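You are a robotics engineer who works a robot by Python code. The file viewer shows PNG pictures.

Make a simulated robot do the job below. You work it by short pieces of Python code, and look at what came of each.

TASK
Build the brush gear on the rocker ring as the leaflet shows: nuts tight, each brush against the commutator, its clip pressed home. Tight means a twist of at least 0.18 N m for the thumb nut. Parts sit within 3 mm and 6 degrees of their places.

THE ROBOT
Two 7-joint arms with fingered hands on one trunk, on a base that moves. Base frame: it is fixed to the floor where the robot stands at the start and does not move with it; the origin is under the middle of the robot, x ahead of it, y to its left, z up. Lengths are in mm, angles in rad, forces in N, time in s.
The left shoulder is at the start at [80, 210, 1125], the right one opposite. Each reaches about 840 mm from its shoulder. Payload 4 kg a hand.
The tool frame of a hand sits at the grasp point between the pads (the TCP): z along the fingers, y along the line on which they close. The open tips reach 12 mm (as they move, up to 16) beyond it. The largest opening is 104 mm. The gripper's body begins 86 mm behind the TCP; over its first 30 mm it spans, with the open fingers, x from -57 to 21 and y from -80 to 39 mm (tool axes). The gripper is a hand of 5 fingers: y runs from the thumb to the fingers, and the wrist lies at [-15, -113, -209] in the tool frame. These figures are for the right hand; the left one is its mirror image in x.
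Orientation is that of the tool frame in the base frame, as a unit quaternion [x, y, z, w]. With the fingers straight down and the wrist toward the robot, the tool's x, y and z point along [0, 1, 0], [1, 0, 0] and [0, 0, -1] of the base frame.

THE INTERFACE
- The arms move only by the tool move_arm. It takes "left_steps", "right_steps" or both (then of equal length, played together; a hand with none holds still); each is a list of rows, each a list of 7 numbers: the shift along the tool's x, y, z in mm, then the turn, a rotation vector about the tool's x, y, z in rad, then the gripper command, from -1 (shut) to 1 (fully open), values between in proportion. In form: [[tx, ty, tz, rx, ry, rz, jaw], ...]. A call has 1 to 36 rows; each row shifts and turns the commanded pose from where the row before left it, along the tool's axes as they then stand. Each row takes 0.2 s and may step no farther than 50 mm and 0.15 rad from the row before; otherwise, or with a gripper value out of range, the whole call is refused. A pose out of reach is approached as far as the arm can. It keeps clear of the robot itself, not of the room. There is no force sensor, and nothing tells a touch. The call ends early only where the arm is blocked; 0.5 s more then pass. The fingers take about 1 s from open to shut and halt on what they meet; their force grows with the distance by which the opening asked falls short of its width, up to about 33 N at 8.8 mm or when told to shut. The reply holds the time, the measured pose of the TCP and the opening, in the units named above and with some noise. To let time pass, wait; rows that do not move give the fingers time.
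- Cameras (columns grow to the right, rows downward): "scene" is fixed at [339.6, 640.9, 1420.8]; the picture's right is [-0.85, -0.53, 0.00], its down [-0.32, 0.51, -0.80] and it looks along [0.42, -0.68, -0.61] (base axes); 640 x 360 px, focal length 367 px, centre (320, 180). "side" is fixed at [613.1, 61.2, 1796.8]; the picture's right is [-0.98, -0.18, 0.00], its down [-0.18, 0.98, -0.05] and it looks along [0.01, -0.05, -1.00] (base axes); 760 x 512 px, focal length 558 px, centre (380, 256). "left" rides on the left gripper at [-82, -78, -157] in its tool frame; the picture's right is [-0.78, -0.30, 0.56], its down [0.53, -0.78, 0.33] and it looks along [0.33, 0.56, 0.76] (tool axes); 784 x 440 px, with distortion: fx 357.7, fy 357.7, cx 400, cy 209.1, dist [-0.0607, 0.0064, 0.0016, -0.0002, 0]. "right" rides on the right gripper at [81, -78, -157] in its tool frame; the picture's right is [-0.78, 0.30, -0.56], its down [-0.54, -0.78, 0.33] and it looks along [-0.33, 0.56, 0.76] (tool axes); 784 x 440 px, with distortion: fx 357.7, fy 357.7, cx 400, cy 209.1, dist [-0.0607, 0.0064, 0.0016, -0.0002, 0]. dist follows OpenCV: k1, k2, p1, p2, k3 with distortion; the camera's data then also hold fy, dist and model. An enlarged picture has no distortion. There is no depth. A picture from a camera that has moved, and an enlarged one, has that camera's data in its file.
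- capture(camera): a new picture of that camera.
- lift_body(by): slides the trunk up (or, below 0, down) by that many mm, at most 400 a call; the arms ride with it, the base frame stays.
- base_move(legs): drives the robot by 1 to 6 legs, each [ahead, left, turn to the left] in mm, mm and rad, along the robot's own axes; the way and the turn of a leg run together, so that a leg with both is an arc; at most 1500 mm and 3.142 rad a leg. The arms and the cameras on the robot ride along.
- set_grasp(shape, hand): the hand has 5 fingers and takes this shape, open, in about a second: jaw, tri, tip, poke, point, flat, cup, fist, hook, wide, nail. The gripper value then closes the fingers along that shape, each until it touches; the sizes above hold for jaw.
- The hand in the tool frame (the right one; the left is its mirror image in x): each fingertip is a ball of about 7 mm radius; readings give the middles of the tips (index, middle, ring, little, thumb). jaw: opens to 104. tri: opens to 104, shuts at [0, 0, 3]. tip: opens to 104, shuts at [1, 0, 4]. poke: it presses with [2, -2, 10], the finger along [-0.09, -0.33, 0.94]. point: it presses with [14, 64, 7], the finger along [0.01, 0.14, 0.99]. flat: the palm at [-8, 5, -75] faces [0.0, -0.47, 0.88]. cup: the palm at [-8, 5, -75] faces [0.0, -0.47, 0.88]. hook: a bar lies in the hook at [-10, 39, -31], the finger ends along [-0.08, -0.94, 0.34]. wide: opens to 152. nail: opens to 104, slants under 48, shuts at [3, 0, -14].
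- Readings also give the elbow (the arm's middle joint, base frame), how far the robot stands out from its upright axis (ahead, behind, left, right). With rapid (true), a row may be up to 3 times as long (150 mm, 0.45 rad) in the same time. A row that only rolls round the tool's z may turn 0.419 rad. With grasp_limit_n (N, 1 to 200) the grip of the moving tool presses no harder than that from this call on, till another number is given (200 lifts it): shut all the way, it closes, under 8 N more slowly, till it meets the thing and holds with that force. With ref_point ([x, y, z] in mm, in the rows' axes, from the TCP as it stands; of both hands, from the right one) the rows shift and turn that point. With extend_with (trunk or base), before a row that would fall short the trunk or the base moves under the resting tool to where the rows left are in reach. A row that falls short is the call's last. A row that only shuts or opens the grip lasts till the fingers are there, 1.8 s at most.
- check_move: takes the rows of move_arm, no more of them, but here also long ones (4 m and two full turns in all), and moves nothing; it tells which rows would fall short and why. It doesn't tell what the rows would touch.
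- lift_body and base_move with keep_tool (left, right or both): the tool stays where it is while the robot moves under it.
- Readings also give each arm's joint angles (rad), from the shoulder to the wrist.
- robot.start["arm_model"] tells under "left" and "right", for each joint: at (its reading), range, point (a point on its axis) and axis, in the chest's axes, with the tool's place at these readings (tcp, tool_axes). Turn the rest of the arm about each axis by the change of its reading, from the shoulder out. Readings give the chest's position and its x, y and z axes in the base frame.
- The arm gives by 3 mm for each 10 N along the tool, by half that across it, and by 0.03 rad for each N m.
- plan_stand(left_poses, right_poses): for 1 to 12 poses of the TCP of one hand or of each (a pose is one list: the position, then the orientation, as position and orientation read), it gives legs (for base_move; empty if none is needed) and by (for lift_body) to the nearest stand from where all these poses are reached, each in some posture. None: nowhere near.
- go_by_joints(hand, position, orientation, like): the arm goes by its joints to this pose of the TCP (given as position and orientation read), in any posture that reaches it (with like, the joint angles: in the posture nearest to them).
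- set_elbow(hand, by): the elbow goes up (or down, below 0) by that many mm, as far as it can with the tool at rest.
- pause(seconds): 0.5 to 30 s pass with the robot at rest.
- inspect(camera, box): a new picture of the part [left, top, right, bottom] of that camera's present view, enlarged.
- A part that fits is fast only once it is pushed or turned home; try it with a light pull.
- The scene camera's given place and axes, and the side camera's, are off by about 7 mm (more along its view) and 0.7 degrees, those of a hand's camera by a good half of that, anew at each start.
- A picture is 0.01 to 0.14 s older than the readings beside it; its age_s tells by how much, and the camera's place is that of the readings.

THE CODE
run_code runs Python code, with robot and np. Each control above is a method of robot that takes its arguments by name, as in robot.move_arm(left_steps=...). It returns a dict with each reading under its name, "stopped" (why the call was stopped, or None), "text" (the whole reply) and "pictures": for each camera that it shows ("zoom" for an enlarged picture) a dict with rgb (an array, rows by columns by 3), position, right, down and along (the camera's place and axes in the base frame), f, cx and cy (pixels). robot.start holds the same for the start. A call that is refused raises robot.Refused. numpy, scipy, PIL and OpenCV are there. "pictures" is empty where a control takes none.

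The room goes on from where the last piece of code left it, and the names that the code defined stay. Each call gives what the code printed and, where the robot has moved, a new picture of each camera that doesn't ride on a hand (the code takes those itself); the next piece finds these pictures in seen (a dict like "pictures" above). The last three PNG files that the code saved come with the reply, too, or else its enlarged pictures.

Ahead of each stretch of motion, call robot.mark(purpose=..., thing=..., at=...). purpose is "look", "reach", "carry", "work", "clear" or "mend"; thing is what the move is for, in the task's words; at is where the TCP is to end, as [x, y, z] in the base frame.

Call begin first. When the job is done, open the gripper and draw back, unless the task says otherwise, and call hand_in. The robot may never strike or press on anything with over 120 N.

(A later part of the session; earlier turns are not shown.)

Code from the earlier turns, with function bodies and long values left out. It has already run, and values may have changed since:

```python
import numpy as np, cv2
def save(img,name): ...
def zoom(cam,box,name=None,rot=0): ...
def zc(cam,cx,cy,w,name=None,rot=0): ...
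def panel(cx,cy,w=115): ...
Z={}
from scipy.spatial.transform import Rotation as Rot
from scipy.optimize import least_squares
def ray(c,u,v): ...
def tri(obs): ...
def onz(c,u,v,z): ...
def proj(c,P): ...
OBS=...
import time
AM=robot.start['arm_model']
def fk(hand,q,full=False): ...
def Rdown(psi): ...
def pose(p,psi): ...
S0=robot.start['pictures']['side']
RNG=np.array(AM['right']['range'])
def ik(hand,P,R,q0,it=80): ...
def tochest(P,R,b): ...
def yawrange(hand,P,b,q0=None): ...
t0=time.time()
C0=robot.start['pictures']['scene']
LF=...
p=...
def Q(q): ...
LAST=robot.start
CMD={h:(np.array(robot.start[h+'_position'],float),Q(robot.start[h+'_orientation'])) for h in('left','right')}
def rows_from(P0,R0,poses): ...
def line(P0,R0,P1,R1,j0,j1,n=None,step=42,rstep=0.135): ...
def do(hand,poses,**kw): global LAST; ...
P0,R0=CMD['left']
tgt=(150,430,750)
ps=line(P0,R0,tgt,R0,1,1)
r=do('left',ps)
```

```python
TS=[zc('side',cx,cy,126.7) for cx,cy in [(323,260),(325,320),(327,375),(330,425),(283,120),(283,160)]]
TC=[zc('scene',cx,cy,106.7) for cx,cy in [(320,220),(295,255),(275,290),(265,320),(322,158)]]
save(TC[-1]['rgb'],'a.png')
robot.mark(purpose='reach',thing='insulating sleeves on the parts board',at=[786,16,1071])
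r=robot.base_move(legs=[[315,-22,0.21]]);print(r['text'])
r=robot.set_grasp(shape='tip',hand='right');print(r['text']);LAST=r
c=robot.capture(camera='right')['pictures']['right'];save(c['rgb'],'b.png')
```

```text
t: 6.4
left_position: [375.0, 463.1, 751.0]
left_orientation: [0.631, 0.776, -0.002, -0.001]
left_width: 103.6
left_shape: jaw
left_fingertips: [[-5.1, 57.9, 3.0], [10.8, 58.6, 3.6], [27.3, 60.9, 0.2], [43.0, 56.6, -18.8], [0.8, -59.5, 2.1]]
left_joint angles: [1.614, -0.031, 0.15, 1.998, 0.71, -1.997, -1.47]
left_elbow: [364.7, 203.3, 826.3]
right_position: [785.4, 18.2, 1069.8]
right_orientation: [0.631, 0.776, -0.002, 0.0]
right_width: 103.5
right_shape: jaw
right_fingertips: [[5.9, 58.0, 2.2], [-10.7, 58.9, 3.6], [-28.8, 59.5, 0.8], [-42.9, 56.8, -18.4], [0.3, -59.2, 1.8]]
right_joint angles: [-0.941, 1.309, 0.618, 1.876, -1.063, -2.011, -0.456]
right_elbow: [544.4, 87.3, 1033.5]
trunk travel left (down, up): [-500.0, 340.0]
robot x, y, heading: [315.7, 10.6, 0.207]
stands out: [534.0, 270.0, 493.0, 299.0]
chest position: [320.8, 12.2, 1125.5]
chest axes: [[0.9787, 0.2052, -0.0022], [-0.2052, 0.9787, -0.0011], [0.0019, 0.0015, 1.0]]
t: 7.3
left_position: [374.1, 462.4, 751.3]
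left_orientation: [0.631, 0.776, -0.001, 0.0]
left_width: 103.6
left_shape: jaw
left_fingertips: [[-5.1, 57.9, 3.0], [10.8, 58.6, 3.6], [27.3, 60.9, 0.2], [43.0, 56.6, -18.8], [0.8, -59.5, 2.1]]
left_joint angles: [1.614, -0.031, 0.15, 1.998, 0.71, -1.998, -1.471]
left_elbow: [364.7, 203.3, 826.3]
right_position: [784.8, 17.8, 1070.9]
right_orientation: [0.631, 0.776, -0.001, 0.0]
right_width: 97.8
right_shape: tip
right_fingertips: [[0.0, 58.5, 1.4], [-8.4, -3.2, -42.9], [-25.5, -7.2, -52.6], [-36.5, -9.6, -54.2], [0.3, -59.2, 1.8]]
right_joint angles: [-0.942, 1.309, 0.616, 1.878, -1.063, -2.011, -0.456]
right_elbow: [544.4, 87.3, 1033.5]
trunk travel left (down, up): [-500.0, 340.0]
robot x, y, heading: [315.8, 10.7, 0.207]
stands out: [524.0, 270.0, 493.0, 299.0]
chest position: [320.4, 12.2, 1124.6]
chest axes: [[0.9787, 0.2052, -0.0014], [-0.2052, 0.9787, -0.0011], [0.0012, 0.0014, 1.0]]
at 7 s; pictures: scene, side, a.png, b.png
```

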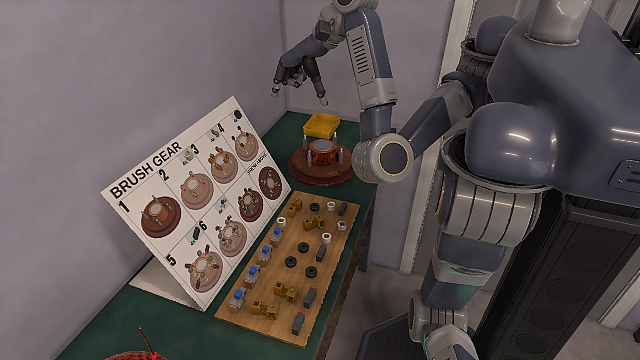

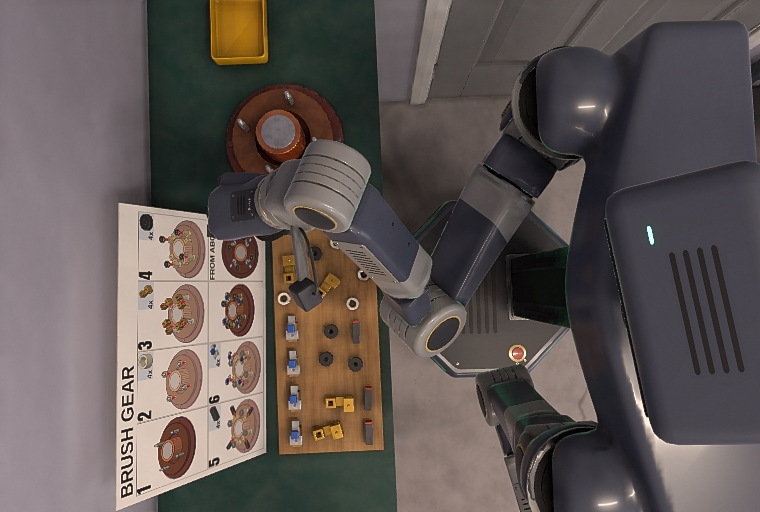

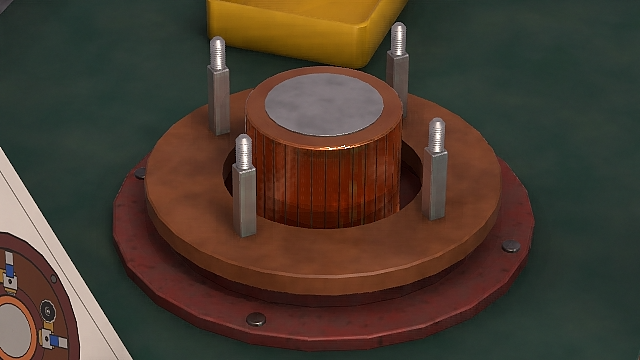

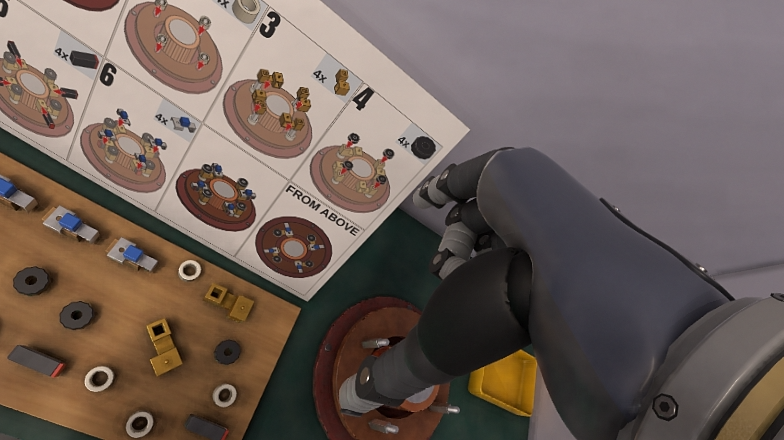

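```python
def tcp(r=None):
    r=r or LAST;return np.array(r['right_position'],float),Q(r['right_orientation'])
Z['r2_a']=zc('right',185,340,230,'a.png')
z=zc('right',255,222,170,'b.png');Z['r2_leaf']=z
Z['r2_ring']=zc('right',390,385,200)
Z['r2_clip']=zc('right',100,238,135,'c.png')
print({a:b for a,b in z.items() if a!='rgb'})
for i in range(3):
    c=robot.capture(camera='right')['pictures']['right'];print(c['position'],c['along'],c['right'])
print(LAST['right_position'],LAST['right_orientation'])
```

```text
{'position': array([ 691.1,   81.4, 1227.3]), 'right': array([ 0.4494, -0.6984,  0.557 ]), 'down': array([-0.6504, -0.6833, -0.3319]), 'along': array([ 0.6124, -0.2132, -0.7613]), 'f': 1593.5, 'cx': 1051.7, 'cy': 163.7, 'age_s': 0.025}
[ 691.1   81.4 1227.3] [ 0.6124 -0.2132 -0.7613] [ 0.4494 -0.6984  0.5571]
[ 691.1   81.4 1227.3] [ 0.6124 -0.2132 -0.7613] [ 0.4494 -0.6984  0.557 ]
[ 691.1   81.4 1227.3] [ 0.6124 -0.2132 -0.7613] [ 0.4494 -0.6984  0.557 ]
[784.8, 17.8, 1070.9] [0.631, 0.776, -0.001, 0.0]
at 11 s; pictures: a.png, b.png, c.png
```

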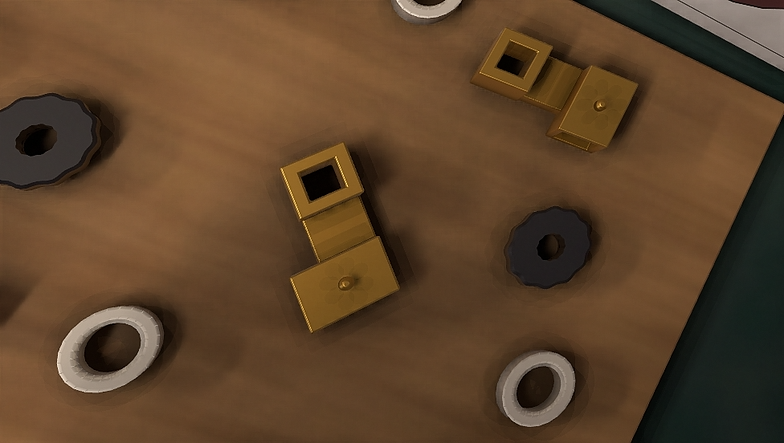

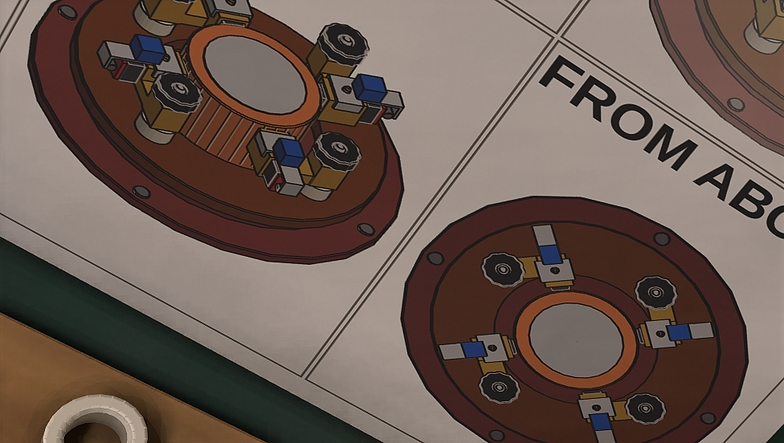

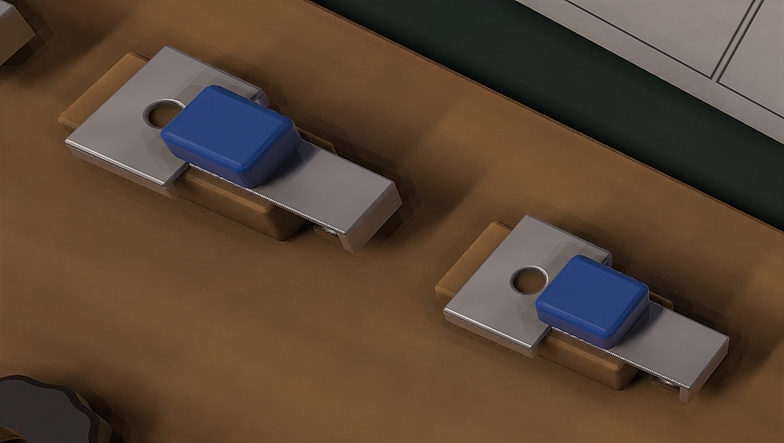

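```python
CMD['right']=(np.array([784.8,17.8,1070.9]),Rdown(11.8))
def smooth(P0,R0,way,R1,j0,j1,step=40,rstep=0.125,rspan=(0,1),jspan=(0,1),rv=None,minn=1):
    # way: list of points ending at the goal; corners are rounded, speed eased at both ends
    pts=np.array([P0]+[np.array(w,float) for w in way])
    for _ in range(3):
        if len(pts)<3:break
        new=[pts[0]]
        for i in range(1,len(pts)-1):
            a,b,c=pts[i-1],pts[i],pts[i+1]
            la,lc=np.linalg.norm(a-b),np.linalg.norm(c-b)
            new+= [b+(a-b)*min(0.3,35/max(la,1e-6)),b+(c-b)*min(0.3,35/max(lc,1e-6))]
        pts=np.array(new+[pts[-1]])
    s=np.r_[0,np.cumsum(np.linalg.norm(np.diff(pts,axis=0),axis=1))];L=max(s[-1],1e-9)
    if rv is None: rv=Rot.from_matrix(R0.T@R1).as_rotvec()
    for n in range(minn,200):
        t=np.arange(n+1)/n
        u=0.55*t+0.45*(0.5-0.5*np.cos(np.pi*t))
        ur=np.clip((t-rspan[0])/(rspan[1]-rspan[0]),0,1);uj=np.clip((t-jspan[0])/(jspan[1]-jspan[0]),0,1)
        if np.diff(u).max()*L<=step and np.diff(ur).max()*np.linalg.norm(rv)<=rstep:break
    out=[]
    for i in range(1,n+1):
        P=np.array([np.interp(u[i]*L,s,pts[:,k]) for k in range(3)]) if L>1e-6 else pts[-1]
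        out.append((P,R0@Rot.from_rotvec(rv*ur[i]).as_matrix(),j0+(j1-j0)*uj[i]))
    return out
JAW=1.0;PSI=11.8
def plan(way,psi=None,jaw=None,**kw):
    P0,R0=CMD['right'];psi=PSI if psi is None else psi;jaw=JAW if jaw is None else jaw
    rv=np.array([0,0,-np.radians(psi-PSI)])
    return smooth(P0,R0,way,None,JAW,jaw,rv=rv,**kw),psi,jaw
def chk(way,psi=None,jaw=None,**kw):
    ps,_,_=plan(way,psi,jaw,**kw);r=robot.check_move(right_steps=rows_from(*CMD['right'],ps[:36]));print(len(ps),r['text'].split('\nright fingertips')[0]);return r
def brief(r=None):
    r=r or LAST;P,R=tcp(r);e=Rot.from_matrix(R@CMD['right'][1].T).as_rotvec()
    print('t',r['t'],'P',P,'err',(P-CMD['right'][0]).round(1),'rot err deg',np.degrees(e).round(2),'w',r['right_width'],'tips',r['right_fingertips'][0],r['right_fingertips'][4],'elbow',r['right_elbow'],'q',np.round(r['right_joint angles'],2))
def go(way,psi=None,jaw=None,limit=None,quiet=False,**kw):
    global JAW,PSI
    ps,psi,jaw=plan(way,psi,jaw,**kw)
    for i in range(0,len(ps),36):
        r=do('right',ps[i:i+36],**({'grasp_limit_n':limit} if limit else {}))
        if r['stopped']: print(r['text']);break
    JAW,PSI=jaw,psi
    if not quiet: brief()
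    return r
r=chk([(646,46,822)],5,-0.25)
if 'every row is in reach' in r['text']:
    robot.mark(purpose='reach',thing='first sleeve',at=[646,46,775])
    r=go([(646,46,822)],5,-0.25);print(r['text'])
    c=robot.capture(camera='right')['pictures']['right'];save(c['rgb'],'a.png');Z['r3_full']=c
```

```text
9 every row is in reach
t 15.2 P [645.2  44.6 822.1] err [-0.8 -1.4  0.1] rot err deg [-0.17  0.15  0.03] w 40.5 tips [0.5, 27.0, 5.6] [-0.2, -29.2, 2.7] elbow [412.7, -162.6, 826.6] q [-1.88  0.12  1.    2.2  -0.65 -1.8   0.68]
t: 15.2
left_position: [374.0, 462.1, 751.5]
left_orientation: [0.631, 0.776, -0.001, 0.0]
left_width: 103.6
left_shape: jaw
left_fingertips: [[-5.1, 57.9, 3.0], [10.8, 58.6, 3.6], [27.3, 60.9, 0.2], [43.0, 56.6, -18.8], [0.8, -59.5, 2.1]]
left_joint angles: [1.614, -0.033, 0.148, 1.997, 0.71, -1.997, -1.47]
left_elbow: [364.7, 203.3, 826.3]
right_position: [645.2, 44.6, 822.1]
right_orientation: [0.675, 0.737, -0.002, 0.0]
right_width: 40.5
right_shape: tip
right_fingertips: [[0.5, 27.0, 5.6], [-9.3, -4.1, -47.0], [-25.4, -7.0, -54.0], [-35.7, -8.0, -61.1], [-0.2, -29.2, 2.7]]
right_joint angles: [-1.881, 0.122, 1.004, 2.197, -0.646, -1.799, 0.679]
right_elbow: [412.7, -162.6, 826.6]
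right joints allow a turn about the tool's z of: [3.142, -1.396]
trunk travel left (down, up): [-500.0, 340.0]
robot x, y, heading: [315.8, 10.6, 0.207]
stands out: [377.0, 270.0, 493.0, 291.0]
chest position: [319.5, 12.4, 1124.4]
chest axes: [[0.9787, 0.2052, -0.0008], [-0.2052, 0.9787, -0.0006], [0.0007, 0.0007, 1.0]]
at 15 s; pictures: scene, side, a.png
```

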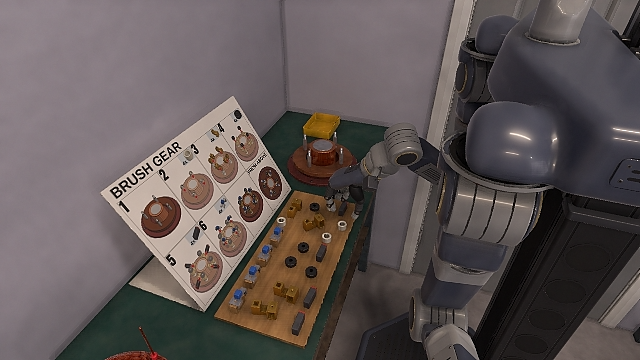

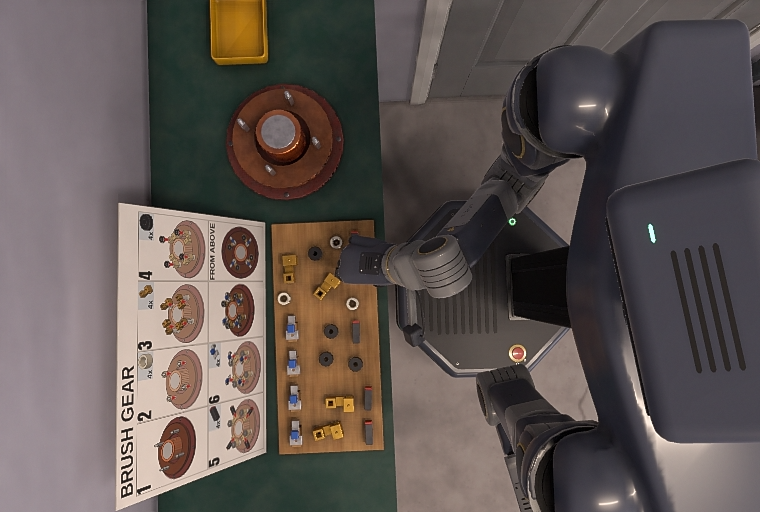

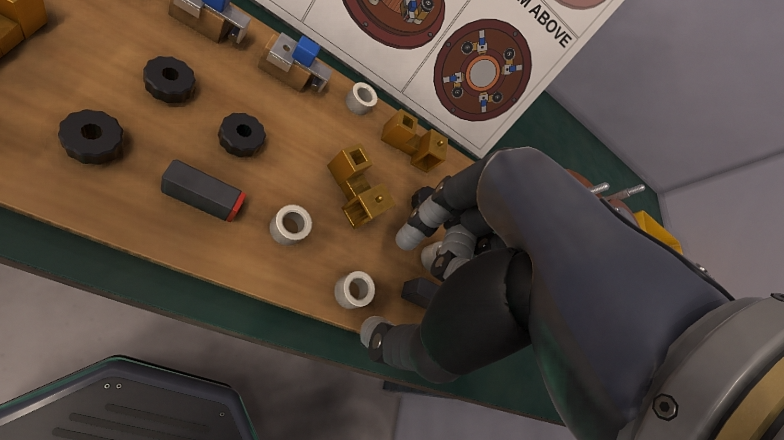

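```python
Z['r3_a']=zc('right',350,275,200,'a.png')
Z['r3_b']=zc('right',375,150,230,'b.png')
Z['r3_c']=zc('right',180,130,280,'c.png')
```

```text
at 15 s; pictures: a.png, b.png, c.png
```

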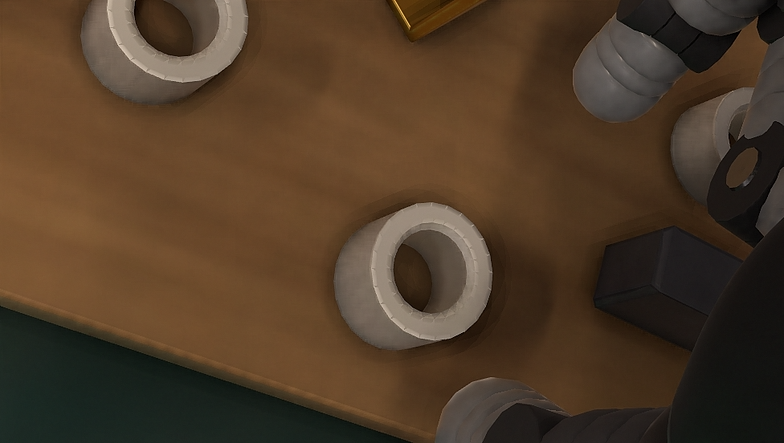

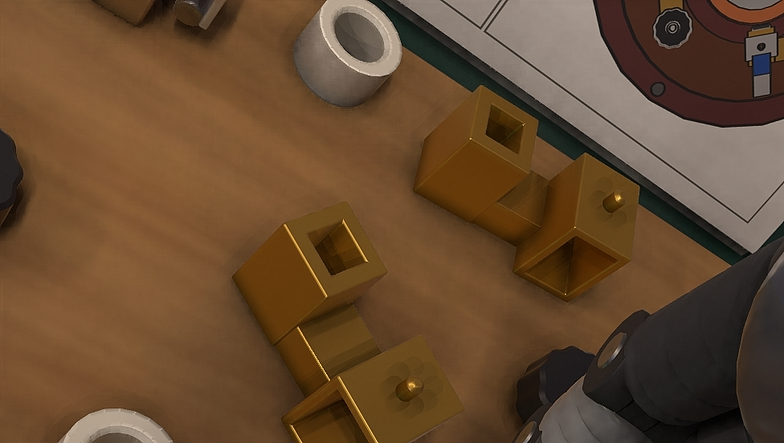

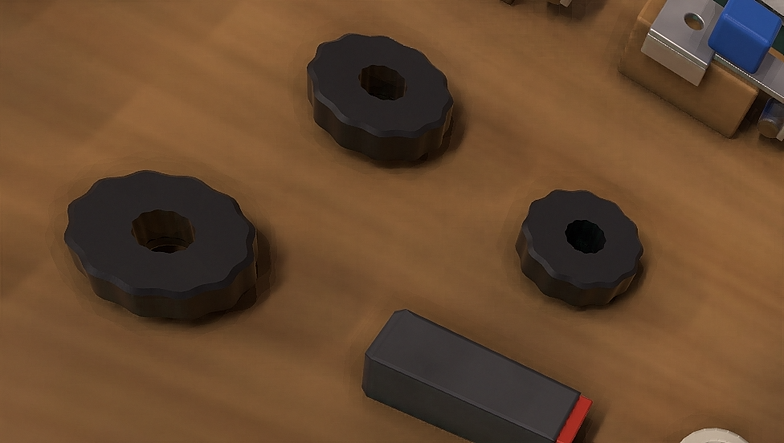

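```python
Z['c_ring']=TC[-1]
def add(view,**pts):
    for k,(u,v) in pts.items(): OBS.setdefault(k,[]).append((view,u,v))
add('r2_a',slC=(110,349),slA=(535.5,388.5),nutA=(550,246),pinA=(600,105),pinB=(346,284),sqA=(513,59),sqB=(322,181),nutB=(36,140))
add('r3_a',slB=(432,272))
add('r3_b',slD=(360.5,37),sqA=(505,128),pinA=(617,200),sqB=(337,247),pinB=(413,386))
add('r3_c',nutC=(382,82),nutD=(163,231),nutB=(586,236))
add('s_b3',nutB=(420,238),nutC=(395,378),nutD=(545,404))
add('r_b1',nutB=(233,118),nutC=(106,33)); add('r_b2',nutC=(640,219),nutD=(518,309),pinC=(249,110),sqC=(334,64))
add('l_b2',nutC=(508,40),nutD=(589,163),pinC=(388,262),sqC=(345,190),pinD=(252,302),sqD=(200,247))
add('c_b1',nutB=(287,258.5),nutC=(225,329)); add('c_b2',nutC=(414,21),nutD=(508,68),pinC=(421.5,157),sqC=(361,133),pinD=(329,227),sqD=(257.5,218))
add('s_b2',pinC=(462,290),sqC=(382,280),pinD=(409,410),sqD=(329,420))
add('c_ring',st1=(244,141),st2=(217.5,43),st3=(399,29),st4=(437,124.5),b1=(256,319),b2=(510,245))
def camR(c):
    M=np.stack([c['right'],c['down'],c['along']],1);u,s,vt=np.linalg.svd(M);return u@vt
def grp(k): return {'s':'side','c':'scene','l':'left','r':'right'}[k[0]]
CAL={g:np.zeros(6) for g in('side','scene','left','right')}
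def corr(c,x):
    R=camR(c);d=dict(c);d['position']=np.array(c['position'])+R@x[:3];R=R@Rot.from_rotvec(x[3:]).as_matrix()
    d['right'],d['down'],d['along']=R[:,0],R[:,1],R[:,2];return d
def CC(k): return corr(Z[k],CAL[grp(k)])
PT={}
def BA(show=True,sp=0.25,sr=0.0008):
    names=[k for k in OBS if len(OBS[k])>1];G=list(CAL)
    vid={};vk={}
    for k in names:
        for a,u,v in OBS[k]:
            if a[0] in 'rl': vk[a]=vid.setdefault(tuple(np.round(Z[a]['position'],0)),len(vid))
    x0=np.r_[np.concatenate([CAL[g] for g in G]),np.zeros(6*len(vid)),np.concatenate([tri([(CC(a),u,v) for a,u,v in OBS[k]])[0] for k in names])]
    n0=24+6*len(vid)
    views=sorted({a for k in names for a,_,_ in OBS[k]})
    idx={a:[(i,u,v) for i,k in enumerate(names) for b,u,v in OBS[k] if b==a] for a in views}
    def res(x,lab=None):
        out=[];P=x[n0:].reshape(-1,3)
        for a in views:
            xx=x[6*G.index(grp(a)):][:6].copy()
            if a in vk: xx=xx+x[24+6*vk[a]:][:6]
            o=np.array(idx[a]);e=proj(corr(Z[a],xx),P[o[:,0].astype(int)])-o[:,1:]
            out.append(e.ravel()/1.0)
            if lab is not None: lab+=[(a,names[int(i)],ee.round(1)) for i,ee in zip(o[:,0],e) if np.abs(ee).max()>2]
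        for i,g in enumerate(G):
            s=[5,5,7,.008,.008,.008] if g in('side','scene') else [2.5,2.5,3.5,.005,.005,.005]
            out.append(x[6*i:6*i+6]/s)
        out.append((x[24:n0].reshape(-1,6)/[sp,sp,sp,sr,sr,sr]).ravel())
        return np.concatenate(out)
    s=least_squares(res,x0,loss='soft_l1',f_scale=2,x_scale='jac');lab=[];res(s.x,lab)
    cov=np.linalg.inv(s.jac.T@s.jac);sd=np.sqrt(np.diag(cov))
    for i,g in enumerate(G):
        CAL[g]=s.x[6*i:6*i+6].copy()
        if show: print(g,CAL[g][:3].round(2),np.degrees(CAL[g][3:]).round(2),'sd',sd[6*i:6*i+3].round(2))
    for k,p in zip(names,s.x[n0:].reshape(-1,3)): PT[k]=p
    if show:
        print('view offs',np.abs(s.x[24:n0].reshape(-1,6)).max(0).round(4));print('big res',lab)
        print({k:PT[k].round(1).tolist() for k in names})
BA()
```

```text
side [0.46 0.52 0.57] [0.16 0.18 0.02] sd [3.69 3.51 2.41]
scene [-2.86  3.14  7.12] [ 0.34  0.47 -0.42] sd [2.83 3.02 2.71]
left [ 0.31 -0.11 -3.85] [ 0.02  0.19 -0.26] sd [1.91 1.83 2.36]
right [-0.93  0.06 -1.38] [-0.2   0.09 -0.36] sd [1.8  1.83 2.28]
view offs [0.1363 0.0494 0.0801 0.0006 0.0006 0.0004]
big res [('r2_a', 'sqA', array([2.1, 0.3])), ('r_b1', 'slA', array([ 2.1, -0.6]))]
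{'slA': [702.4, -4.1, 781.8], 'slB': [642.2, 43.9, 781.1], 'slC': [653.2, 99.9, 780.5], 'slD': [777.8, 113.3, 779.6], 'pinA': [778.7, 43.2, 795.2], 'pinB': [696.0, 65.1, 795.9], 'sqA': [774.0, 75.2, 792.2], 'sqB': [713.6, 91.9, 792.4], 'nutA': [737.0, 22.6, 780.5], 'st1': [838.5, -107.9, 844.2], 'st2': [900.7, -178.6, 844.5], 'st3': [829.1, -240.8, 845.5], 'st4': [767.3, -170.5, 844.7], 'b1': [811.1, -76.2, 768.1], 'b2': [734.8, -196.6, 769.8], 'nutB': [682.3, 156.2, 780.4], 'nutC': [682.0, 206.9, 780.2], 'nutD': [628.0, 206.3, 780.4], 'pinC': [627.0, 277.6, 794.7], 'sqC': [658.8, 280.1, 791.4], 'pinD': [639.1, 327.4, 794.7], 'sqD': [669.8, 338.2, 790.9]}
at 15 s; pictures: none, as the robot has not moved
```

```python
def draw(c,curves,scale=1,img=None,gain=1.0):
    im=(c['rgb'] if img is None else img).copy()
    if gain!=1: im=np.clip(255*(im/255.)**(1/gain),0,255).astype(np.uint8)
    if scale!=1: im=cv2.resize(im,None,fx=scale,fy=scale,interpolation=cv2.INTER_CUBIC)
    for cu in curves:
        col=(0,255,0)
        if isinstance(cu,tuple): cu,col=cu
        uv=proj(c,np.array(cu,float))*scale-0.5
        if len(uv)==1:
            u,v=uv[0].round().astype(int);cv2.drawMarker(im,(int(u),int(v)),col,cv2.MARKER_CROSS,9,1)
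        else: cv2.polylines(im,[(uv*16).round().astype(np.int32)],False,col,1,cv2.LINE_AA,4)
    return im
def circ(p,r,n=49,R=np.eye(3)):
    t=np.linspace(0,2*np.pi,n);return np.array(p)+r*np.stack([np.cos(t),np.sin(t),0*t],1)@R.T
def ball(c,p,r):
    d=np.array(p)-c['position'];d/=np.linalg.norm(d);a=np.cross(d,[0,0,1]);a/=np.linalg.norm(a);return circ(p,r,R=np.stack([a,np.cross(d,a),d],1))
Z['r3_t']=zc('right',385,285,280)
P,R=tcp();tips=[P+R@np.array(t) for t in LAST['right_fingertips']]
c=CC('r3_t');c0=Z['r3_t']
im=draw(c,[ball(c,t,7) for t in tips]+[circ(PT['slB'],11),circ(PT['slB']-[0,0,14],11)],scale=1.5,gain=1.3)
save(im,'a.png')
# nominal mount from readings
for k,r_ in(('r_ring',robot.start),('r3_t',LAST)):
    P,R=tcp(r_);print((R.T@(Z[k]['position']-P)).round(2),(R.T@camR(Z[k])).round(4).tolist())
```

```text
[  82.7   -77.54 -156.88] [[-0.7751, -0.5362, -0.3343], [0.2958, -0.7755, 0.5578], [-0.5583, 0.3335, 0.7597]]
[  80.2   -78.2  -157.49] [[-0.7768, -0.5334, -0.3347], [0.2955, -0.7781, 0.5543], [-0.5561, 0.3316, 0.7621]]
at 15 s; pictures: a.png
```

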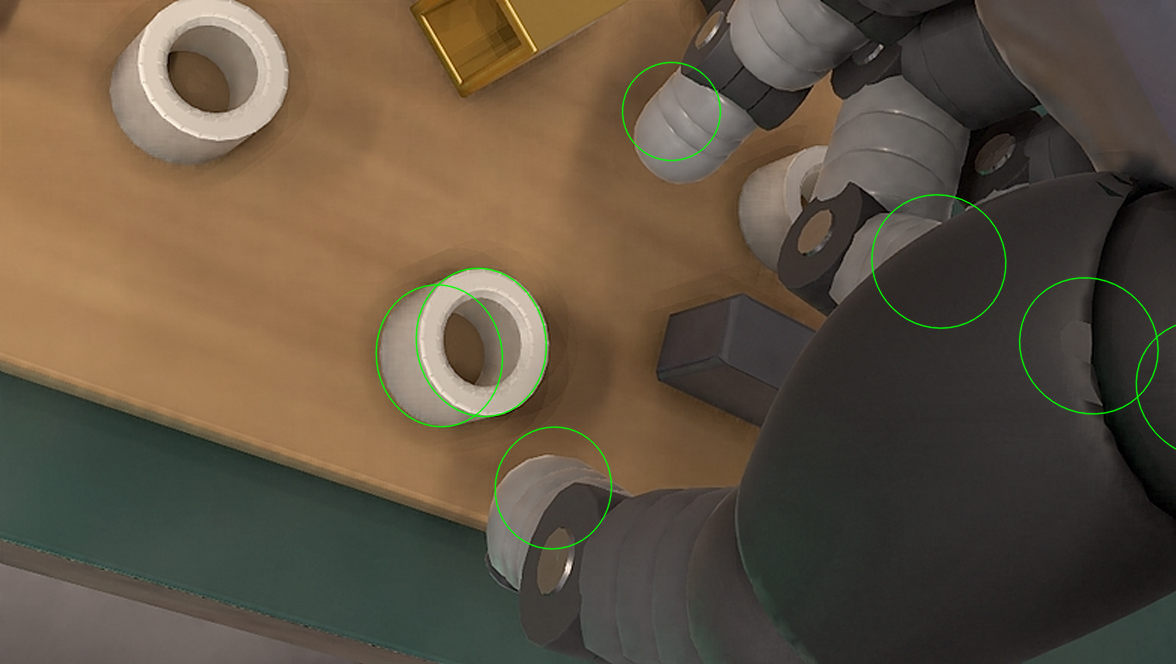

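```python
print(Z['r3_full']['position'],Z['r3_a']['position'],Z['r3_t']['position'],Z['r3_full']['along'],Z['r3_t']['along'])
r=robot.pause(seconds=0.5);LAST=r;brief()
c=robot.capture(camera='right')['pictures']['right']
P,R=tcp();print(c['position'],c['along'],(R.T@(c['position']-P)).round(2),(R.T@camR(c)).round(4).tolist())
print(r['right_orientation'],r['right_fingertips'])
```

```text
[560.7 118.1 979.6] [560.7 118.1 979.6] [560.7 118.1 979.6] [ 0.5794 -0.2871 -0.7628] [ 0.5794 -0.2871 -0.7628]
t 15.7 P [645.5  44.9 822.1] err [-0.5 -1.1  0.1] rot err deg [-0.25  0.23  0.03] w 36.9 tips [-0.4, 25.8, 6.2] [-0.2, -26.7, 3.3] elbow [410.8, -163.4, 827.4] q [-1.88  0.12  1.    2.2  -0.64 -1.8   0.68]
[561.2 118.3 979.8] [ 0.5782 -0.2867 -0.7638] [  79.87  -78.24 -157.68] [[-0.7779, -0.5328, -0.3332], [0.2955, -0.7781, 0.5543], [-0.5546, 0.3327, 0.7627]]
[0.675, 0.737, -0.003, 0.0] [[-0.4, 25.8, 6.2], [-9.3, -4.1, -47.0], [-25.4, -7.0, -54.0], [-36.8, -7.7, -61.7], [-0.2, -26.7, 3.3]]
at 16 s; pictures: scene, side
```

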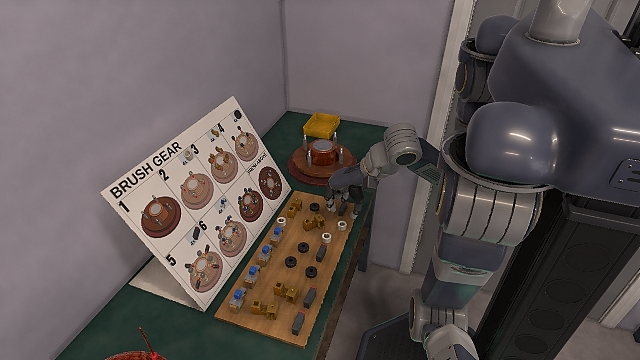

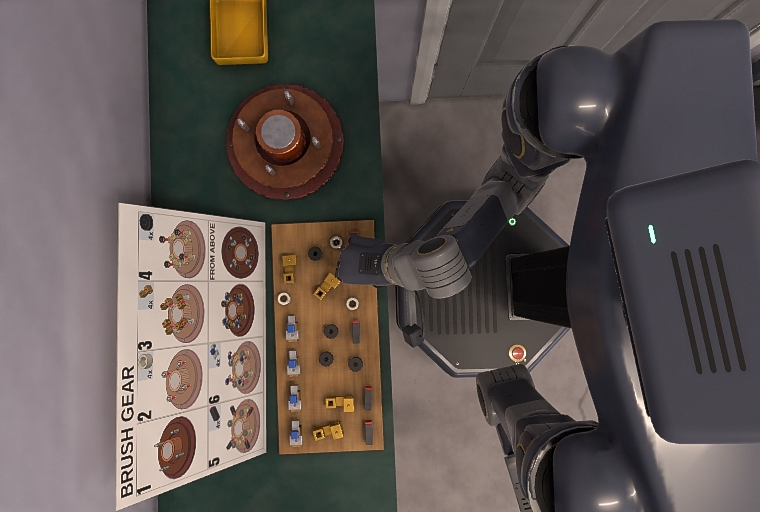

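```python
MR=np.array([[-0.7758,-0.5354,-0.334],[0.2957,-0.7762,0.5568],[-0.5574,0.333,0.7605]]);u,s,vt=np.linalg.svd(MR);MR=u@vt
MP=np.array([81.,-78,-157])
def tool_of(c):
    R=camR(c)@MR.T;return np.array(c['position'])-R@MP,R
Z['r4_t']=zc('right',385,285,280)
P,R=tool_of(Z['r4_t']);print(P,np.degrees(Rot.from_matrix(R@Rdown(5).T).as_rotvec()))
tips=[P+R@np.array(t) for t in LAST['right_fingertips']]
c=CC('r4_t')
save(draw(c,[ball(c,t,7) for t in (tips[0],tips[4])],scale=1.5,gain=1.4),'a.png')
print(proj(c,np.array([tips[0],tips[4]]))*1.5)
z=zc('scene',345,185,106.7);Z['c_hand']=z;c=CC('c_hand')
save(draw(c,[ball(c,t,7) for t in tips],scale=1.5,gain=1.5),'b.png')
```

```text
[644.79196379  43.96398031 822.38164095] [-0.11109001  0.38256739 -0.09364759]
[[675.46100603 129.86565401]
 [562.29334276 476.53981096]]
at 16 s; pictures: a.png, b.png
```

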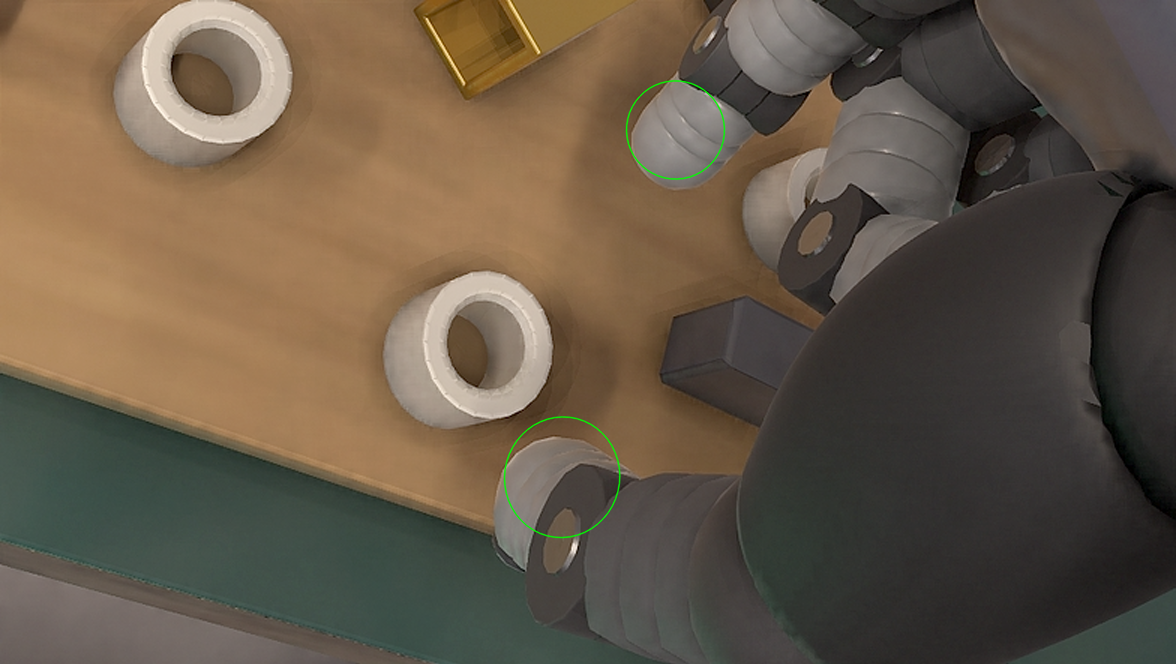

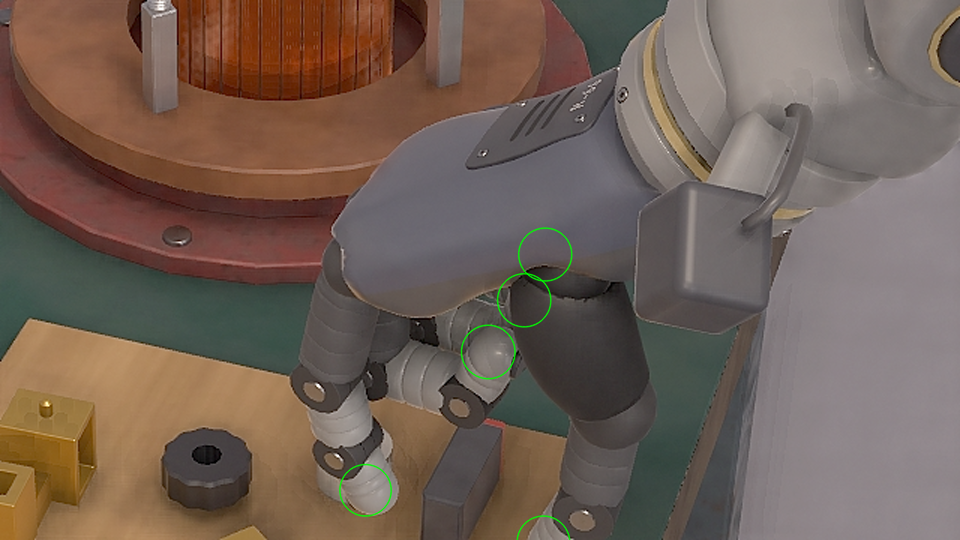

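```python
TIPOBS=[('r4_t',LAST['right_fingertips'][0],680/1.5,141/1.5),('r4_t',LAST['right_fingertips'][4],557/1.5,497/1.5)]
r=robot.set_grasp(shape='tri',hand='right');LAST=r;JAW=1.0;brief();print(r['right_fingertips'])
Z['r5_full']=robot.capture(camera='right')['pictures']['right']
Z['r5_t']=zc('right',400,300,460)
P,R=tool_of(Z['r5_t']);print(P)
tips=[P+R@np.array(t) for t in LAST['right_fingertips']]
c=CC('r5_t')
save(draw(c,[ball(c,t,7) for t in tips],scale=1.5,gain=1.4),'a.png')
c=CC('c_ring')
cen=np.mean([PT['st%d'%i] for i in(1,2,3,4)],0);print(cen,[np.hypot(*(PT['st%d'%i]-cen)[:2]).round(2) for i in(1,2,3,4)],[np.degrees(np.arctan2(*(PT['st%d'%i]-cen)[1::-1])).round(1) for i in(1,2,3,4)])
for nm,o in dict(comm=[('c_ring',324,104),('s_ring',353,214),('r_ring',442,158)],base1=[('c_ring',240,237),('s_ring',333,392)],sh1=[('c_ring',240,170)]).items():
    if len(o)>1: print(nm,tri([(CC(a),u,v) for a,u,v in o]))
```

```text
t 16.6 P [645.5  44.9 822.2] err [-0.5 -1.1  0.2] rot err deg [-0.25  0.23  0.03] w 93.8 tips [6.6, 57.3, 2.8] [-0.3, -59.5, 2.9] elbow [410.8, -163.4, 827.4] q [-1.88  0.13  1.    2.2  -0.65 -1.8   0.68]
[[6.6, 57.3, 2.8], [-8.9, 53.1, 3.8], [-25.4, -7.0, -54.0], [-36.8, -7.7, -61.7], [-0.3, -59.5, 2.9]]
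[644.75504065  44.07309983 822.51084508]
[ 833.90973777 -174.45579245  844.70854533] [np.float64(66.7), np.float64(66.93), np.float64(66.51), np.float64(66.69)] [np.float64(86.1), np.float64(-3.5), np.float64(-94.1), np.float64(176.6)]
comm (array([ 833.32367496, -174.00132428,  832.13232149]), [0.4, 0.1, 0.4])
base1 (array([ 836.34878051, -101.60942334,  792.17141475]), [0.5, 0.5])
at 17 s; pictures: scene, side, a.png
```

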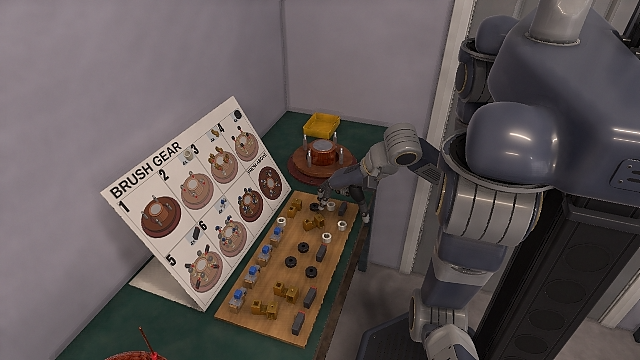

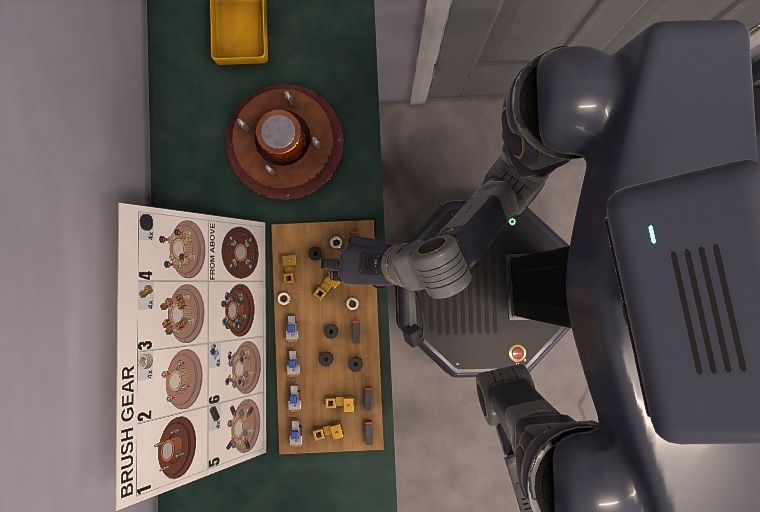

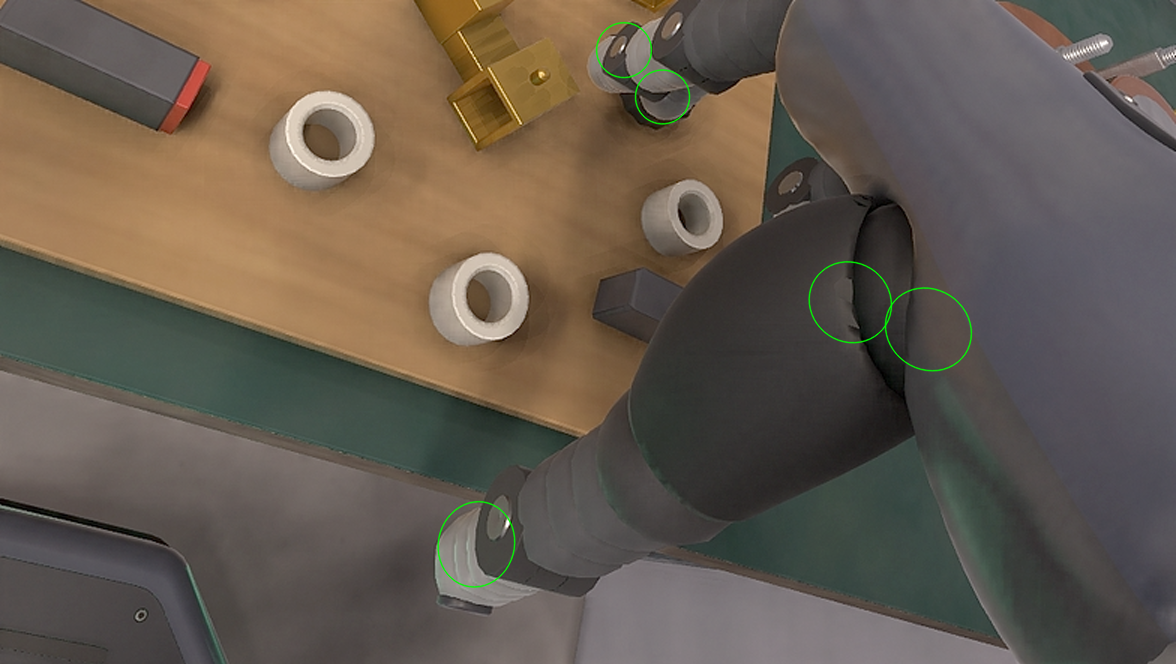

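```python
import inspect as _i
def BA(show=True,sp=0.25,sr=0.0008,only=None):
    names=[k for k in OBS if len(OBS[k])>1];G=list(CAL)
    vid={};vk={}
    for k in names:
        for a,u,v in OBS[k]:
            if a[0] in 'rl': vk[a]=vid.setdefault(tuple(np.round(Z[a]['position'],1)),len(vid))
    x0=np.r_[np.concatenate([CAL[g] for g in G]),np.zeros(6*len(vid)),np.concatenate([tri([(CC(a),u,v) for a,u,v in OBS[k]])[0] for k in names])]
    n0=24+6*len(vid)
    views=sorted({a for k in names for a,_,_ in OBS[k]})
    idx={a:np.array([(i,u,v) for i,k in enumerate(names) for b,u,v in OBS[k] if b==a]) for a in views}
    def res(x,lab=None):
        out=[];P=x[n0:].reshape(-1,3)
        for a in views:
            xx=x[6*G.index(grp(a)):][:6].copy()
            if a in vk: xx=xx+x[24+6*vk[a]:][:6]
            o=idx[a];e=proj(corr(Z[a],xx),P[o[:,0].astype(int)])-o[:,1:]
            out.append(e.ravel()/1.0)
            if lab is not None: lab+=[(a,names[int(i)],ee.round(1).tolist()) for i,ee in zip(o[:,0],e) if np.abs(ee).max()>2]
        for a,t,u,v in TIPOBS:
            Pt,Rt=tool_of(Z[a]);e=proj(corr(Z[a],x[18:24]),Pt+Rt@np.array(t))[0]-[u,v];out.append(e/4)
            if lab is not None: lab.append(('tip',e.round(1).tolist()))
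        for i,g in enumerate(G):
            s=[5,5,7,.008,.008,.008] if g in('side','scene') else [2.5,2.5,3.5,.005,.005,.005]
            out.append(x[6*i:6*i+6]/s)
        out.append((x[24:n0].reshape(-1,6)/[sp,sp,sp,sr,sr,sr]).ravel())
        return np.concatenate(out)
    s=least_squares(res,x0,loss='soft_l1',f_scale=2,x_scale='jac');lab=[];res(s.x,lab)
    cov=np.linalg.inv(s.jac.T@s.jac);sd=np.sqrt(np.diag(cov))
    for i,g in enumerate(G):
        CAL[g]=s.x[6*i:6*i+6].copy()
        if show and g=='right': print(g,CAL[g][:3].round(2),np.degrees(CAL[g][3:]).round(2),'sd',sd[6*i:6*i+3].round(2))
    for k,p in zip(names,s.x[n0:].reshape(-1,3)): PT[k]=p
    if show:
        print('cost',round(s.cost,1),'view offs',np.abs(s.x[24:n0].reshape(-1,6)).max(0).round(4));print('big res',lab)
        print({k:PT[k].round(1).tolist() for k in names if only is None or k.startswith(only)})
BA()
def jw(w): return 2*w/100-1
def now():
    c=robot.capture(camera='right')['pictures']['right'];return tool_of(c)
Pn,Rn=now();off=Pn-CMD['right'][0];print('camera-derived minus commanded',off)
```

```text
right [-0.92 -1.41  0.09] [-0.15  0.09 -0.42] sd [0.64 0.75 1.91]
cost 32.7 view offs [0.1474 0.0504 0.0826 0.0006 0.0006 0.0004]
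big res [('r2_a', 'sqA', [2.1, 0.3]), ('r_b1', 'slA', [2.0, -0.6]), ('tip', [-3.1, 1.0]), ('tip', [2.6, -2.0])]
{'slA': [704.5, -3.5, 781.2], 'slB': [644.3, 44.5, 780.5], 'slC': [655.3, 100.4, 779.9], 'slD': [779.8, 114.0, 779.0], 'pinA': [780.8, 43.9, 794.7], 'pinB': [698.1, 65.6, 795.3], 'sqA': [776.1, 75.9, 791.6], 'sqB': [715.6, 92.5, 791.8], 'nutA': [739.1, 23.3, 780.0], 'st1': [840.7, -107.2, 843.7], 'st2': [903.1, -177.8, 844.1], 'st3': [831.5, -240.1, 845.0], 'st4': [769.7, -169.9, 844.2], 'b1': [813.3, -75.5, 767.5], 'b2': [737.3, -196.0, 769.2], 'nutB': [684.3, 156.8, 779.8], 'nutC': [683.9, 207.5, 779.5], 'nutD': [629.8, 206.8, 779.8], 'pinC': [628.8, 278.2, 794.0], 'sqC': [660.6, 280.7, 790.8], 'pinD': [640.9, 328.0, 794.0], 'sqD': [671.5, 338.8, 790.2]}
camera-derived minus commanded [-1.24495935 -1.92690017  0.51084508]
at 17 s; pictures: none, as the robot has not moved
```

```python
robot.mark(purpose='reach',thing='first sleeve',at=[644.5,45.3,783])
tg=np.array([644.3,45.3,783.0])-off
r=go([tg],jaw=jw(35),jspan=(0,0.3),minn=7)
print(r['right_fingertips'])
Z['r6_t']=zc('right',420,290,200)
P,R=tool_of(Z['r6_t']);print(P)
tips=[P+R@np.array(t) for t in LAST['right_fingertips']]
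c=CC('r6_t')
save(draw(c,[ball(c,t,7) for t in tips]+[circ(PT['slB'],11)],gain=1.4),'a.png')
```

```text
t 19.3 P [644.5  45.  783.4] err [-1.  -2.2  0.9] rot err deg [-0.25  0.23  0.03] w 36.6 tips [9.0, 25.1, 3.8] [-0.5, -25.8, 2.6] elbow [434.5, -211.6, 826.2] q [-1.67 -0.05  0.73  2.13 -0.53 -1.73  0.89]
[[9.0, 25.1, 3.8], [-8.5, 25.1, 4.0], [-24.6, -7.2, -56.1], [-36.8, -7.7, -61.7], [-0.5, -25.8, 2.6]]
[644.94483705  44.94769306 784.68909382]
at 19 s; pictures: scene, side, a.png
```

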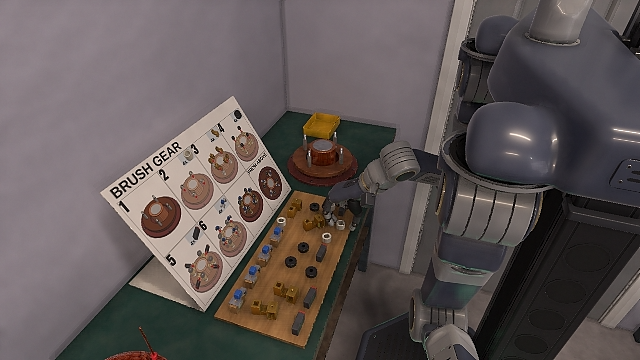

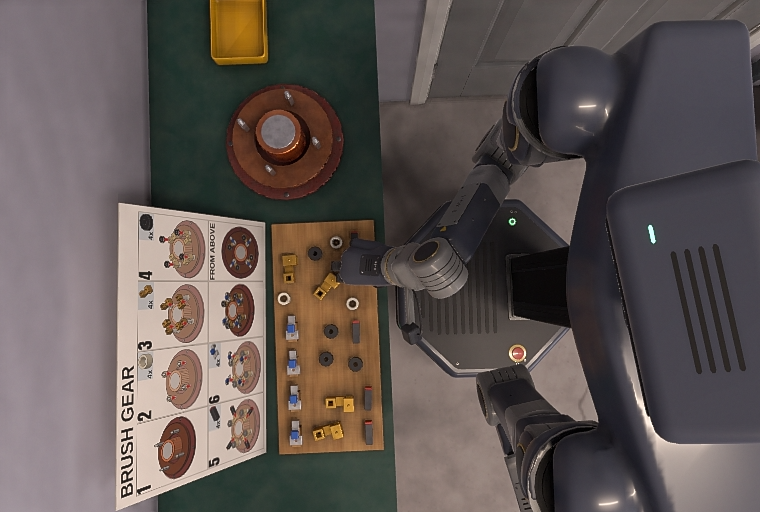

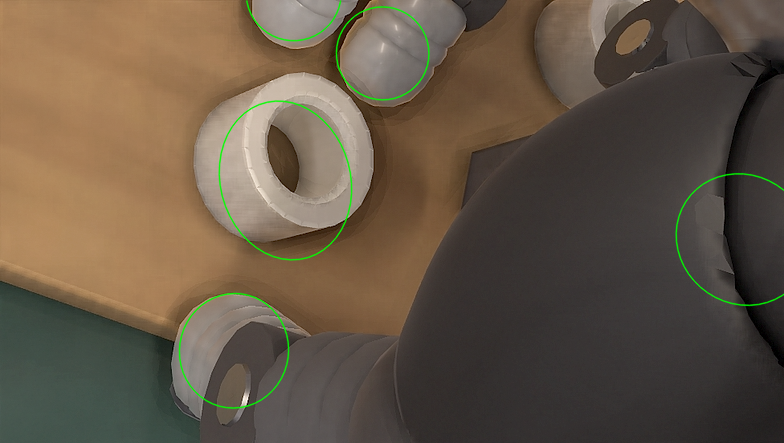

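```python
Z['r6_w']=zc('right',300,200,520)
c=CC('r6_w');print(tool_of(Z['r6_w'])[0],Z['r6_w']['age_s'])
save(draw(c,[circ(PT[k],11) for k in('slA','slB','slC','slD')]+[circ(PT[k],4) for k in PT if k[:3] in('nut','pin') or k[:2]=='sq'],scale=1.5,gain=1.3),'a.png')
z=zc('scene',335,225,106.7);c=corr(z,CAL['scene'])
save(draw(c,[circ(PT[k],11) for k in('slA','slB','slC','slD')],scale=1.5,gain=1.3),'b.png')
```

```text
[644.94483705  44.94769306 784.68909382] 0.021
at 19 s; pictures: a.png, b.png
```

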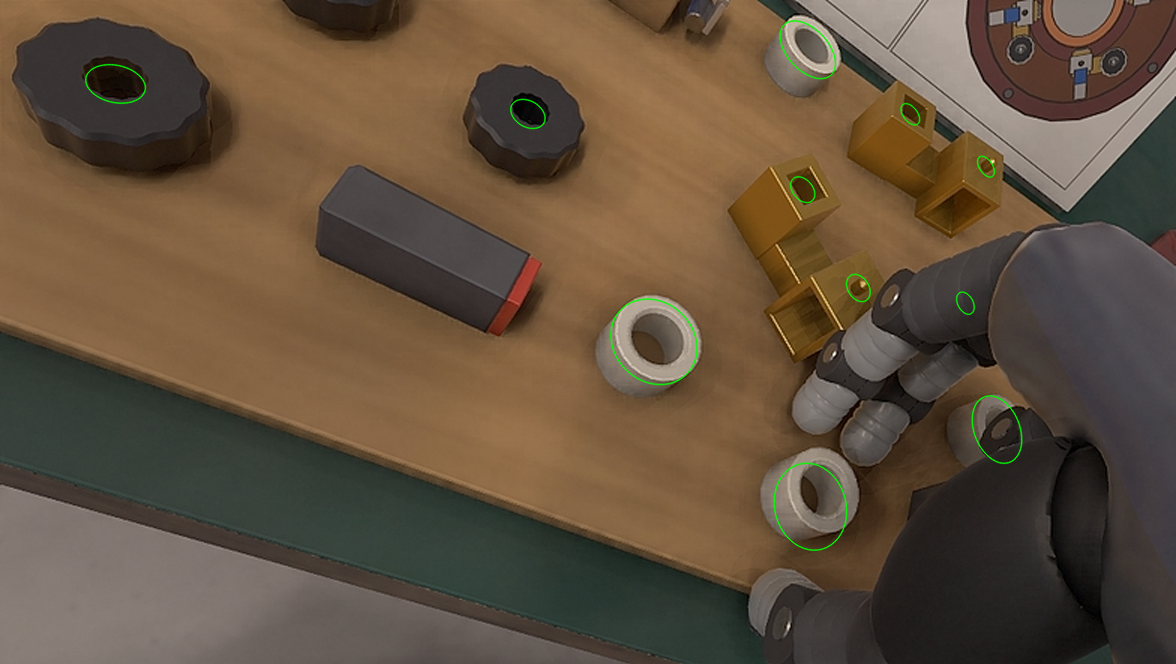

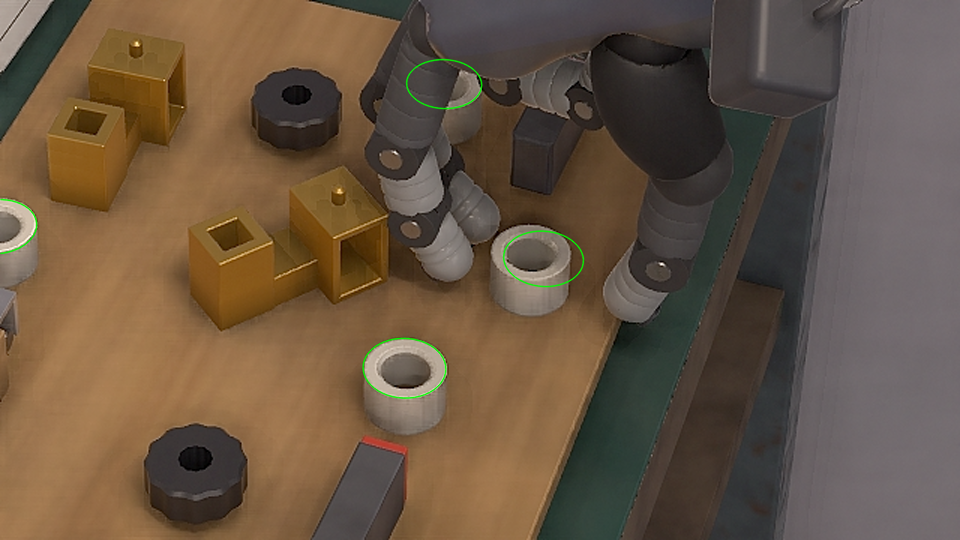

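```python
Z['r6_a']=zc('right',365,150,200,'a.png')
Z['r6_b']=zc('right',180,100,280,'b.png')
Z['r6_c']=zc('right',420,95,140,'c.png')
READ={'r6':LAST}
```

```text
at 19 s; pictures: a.png, b.png, c.png
```

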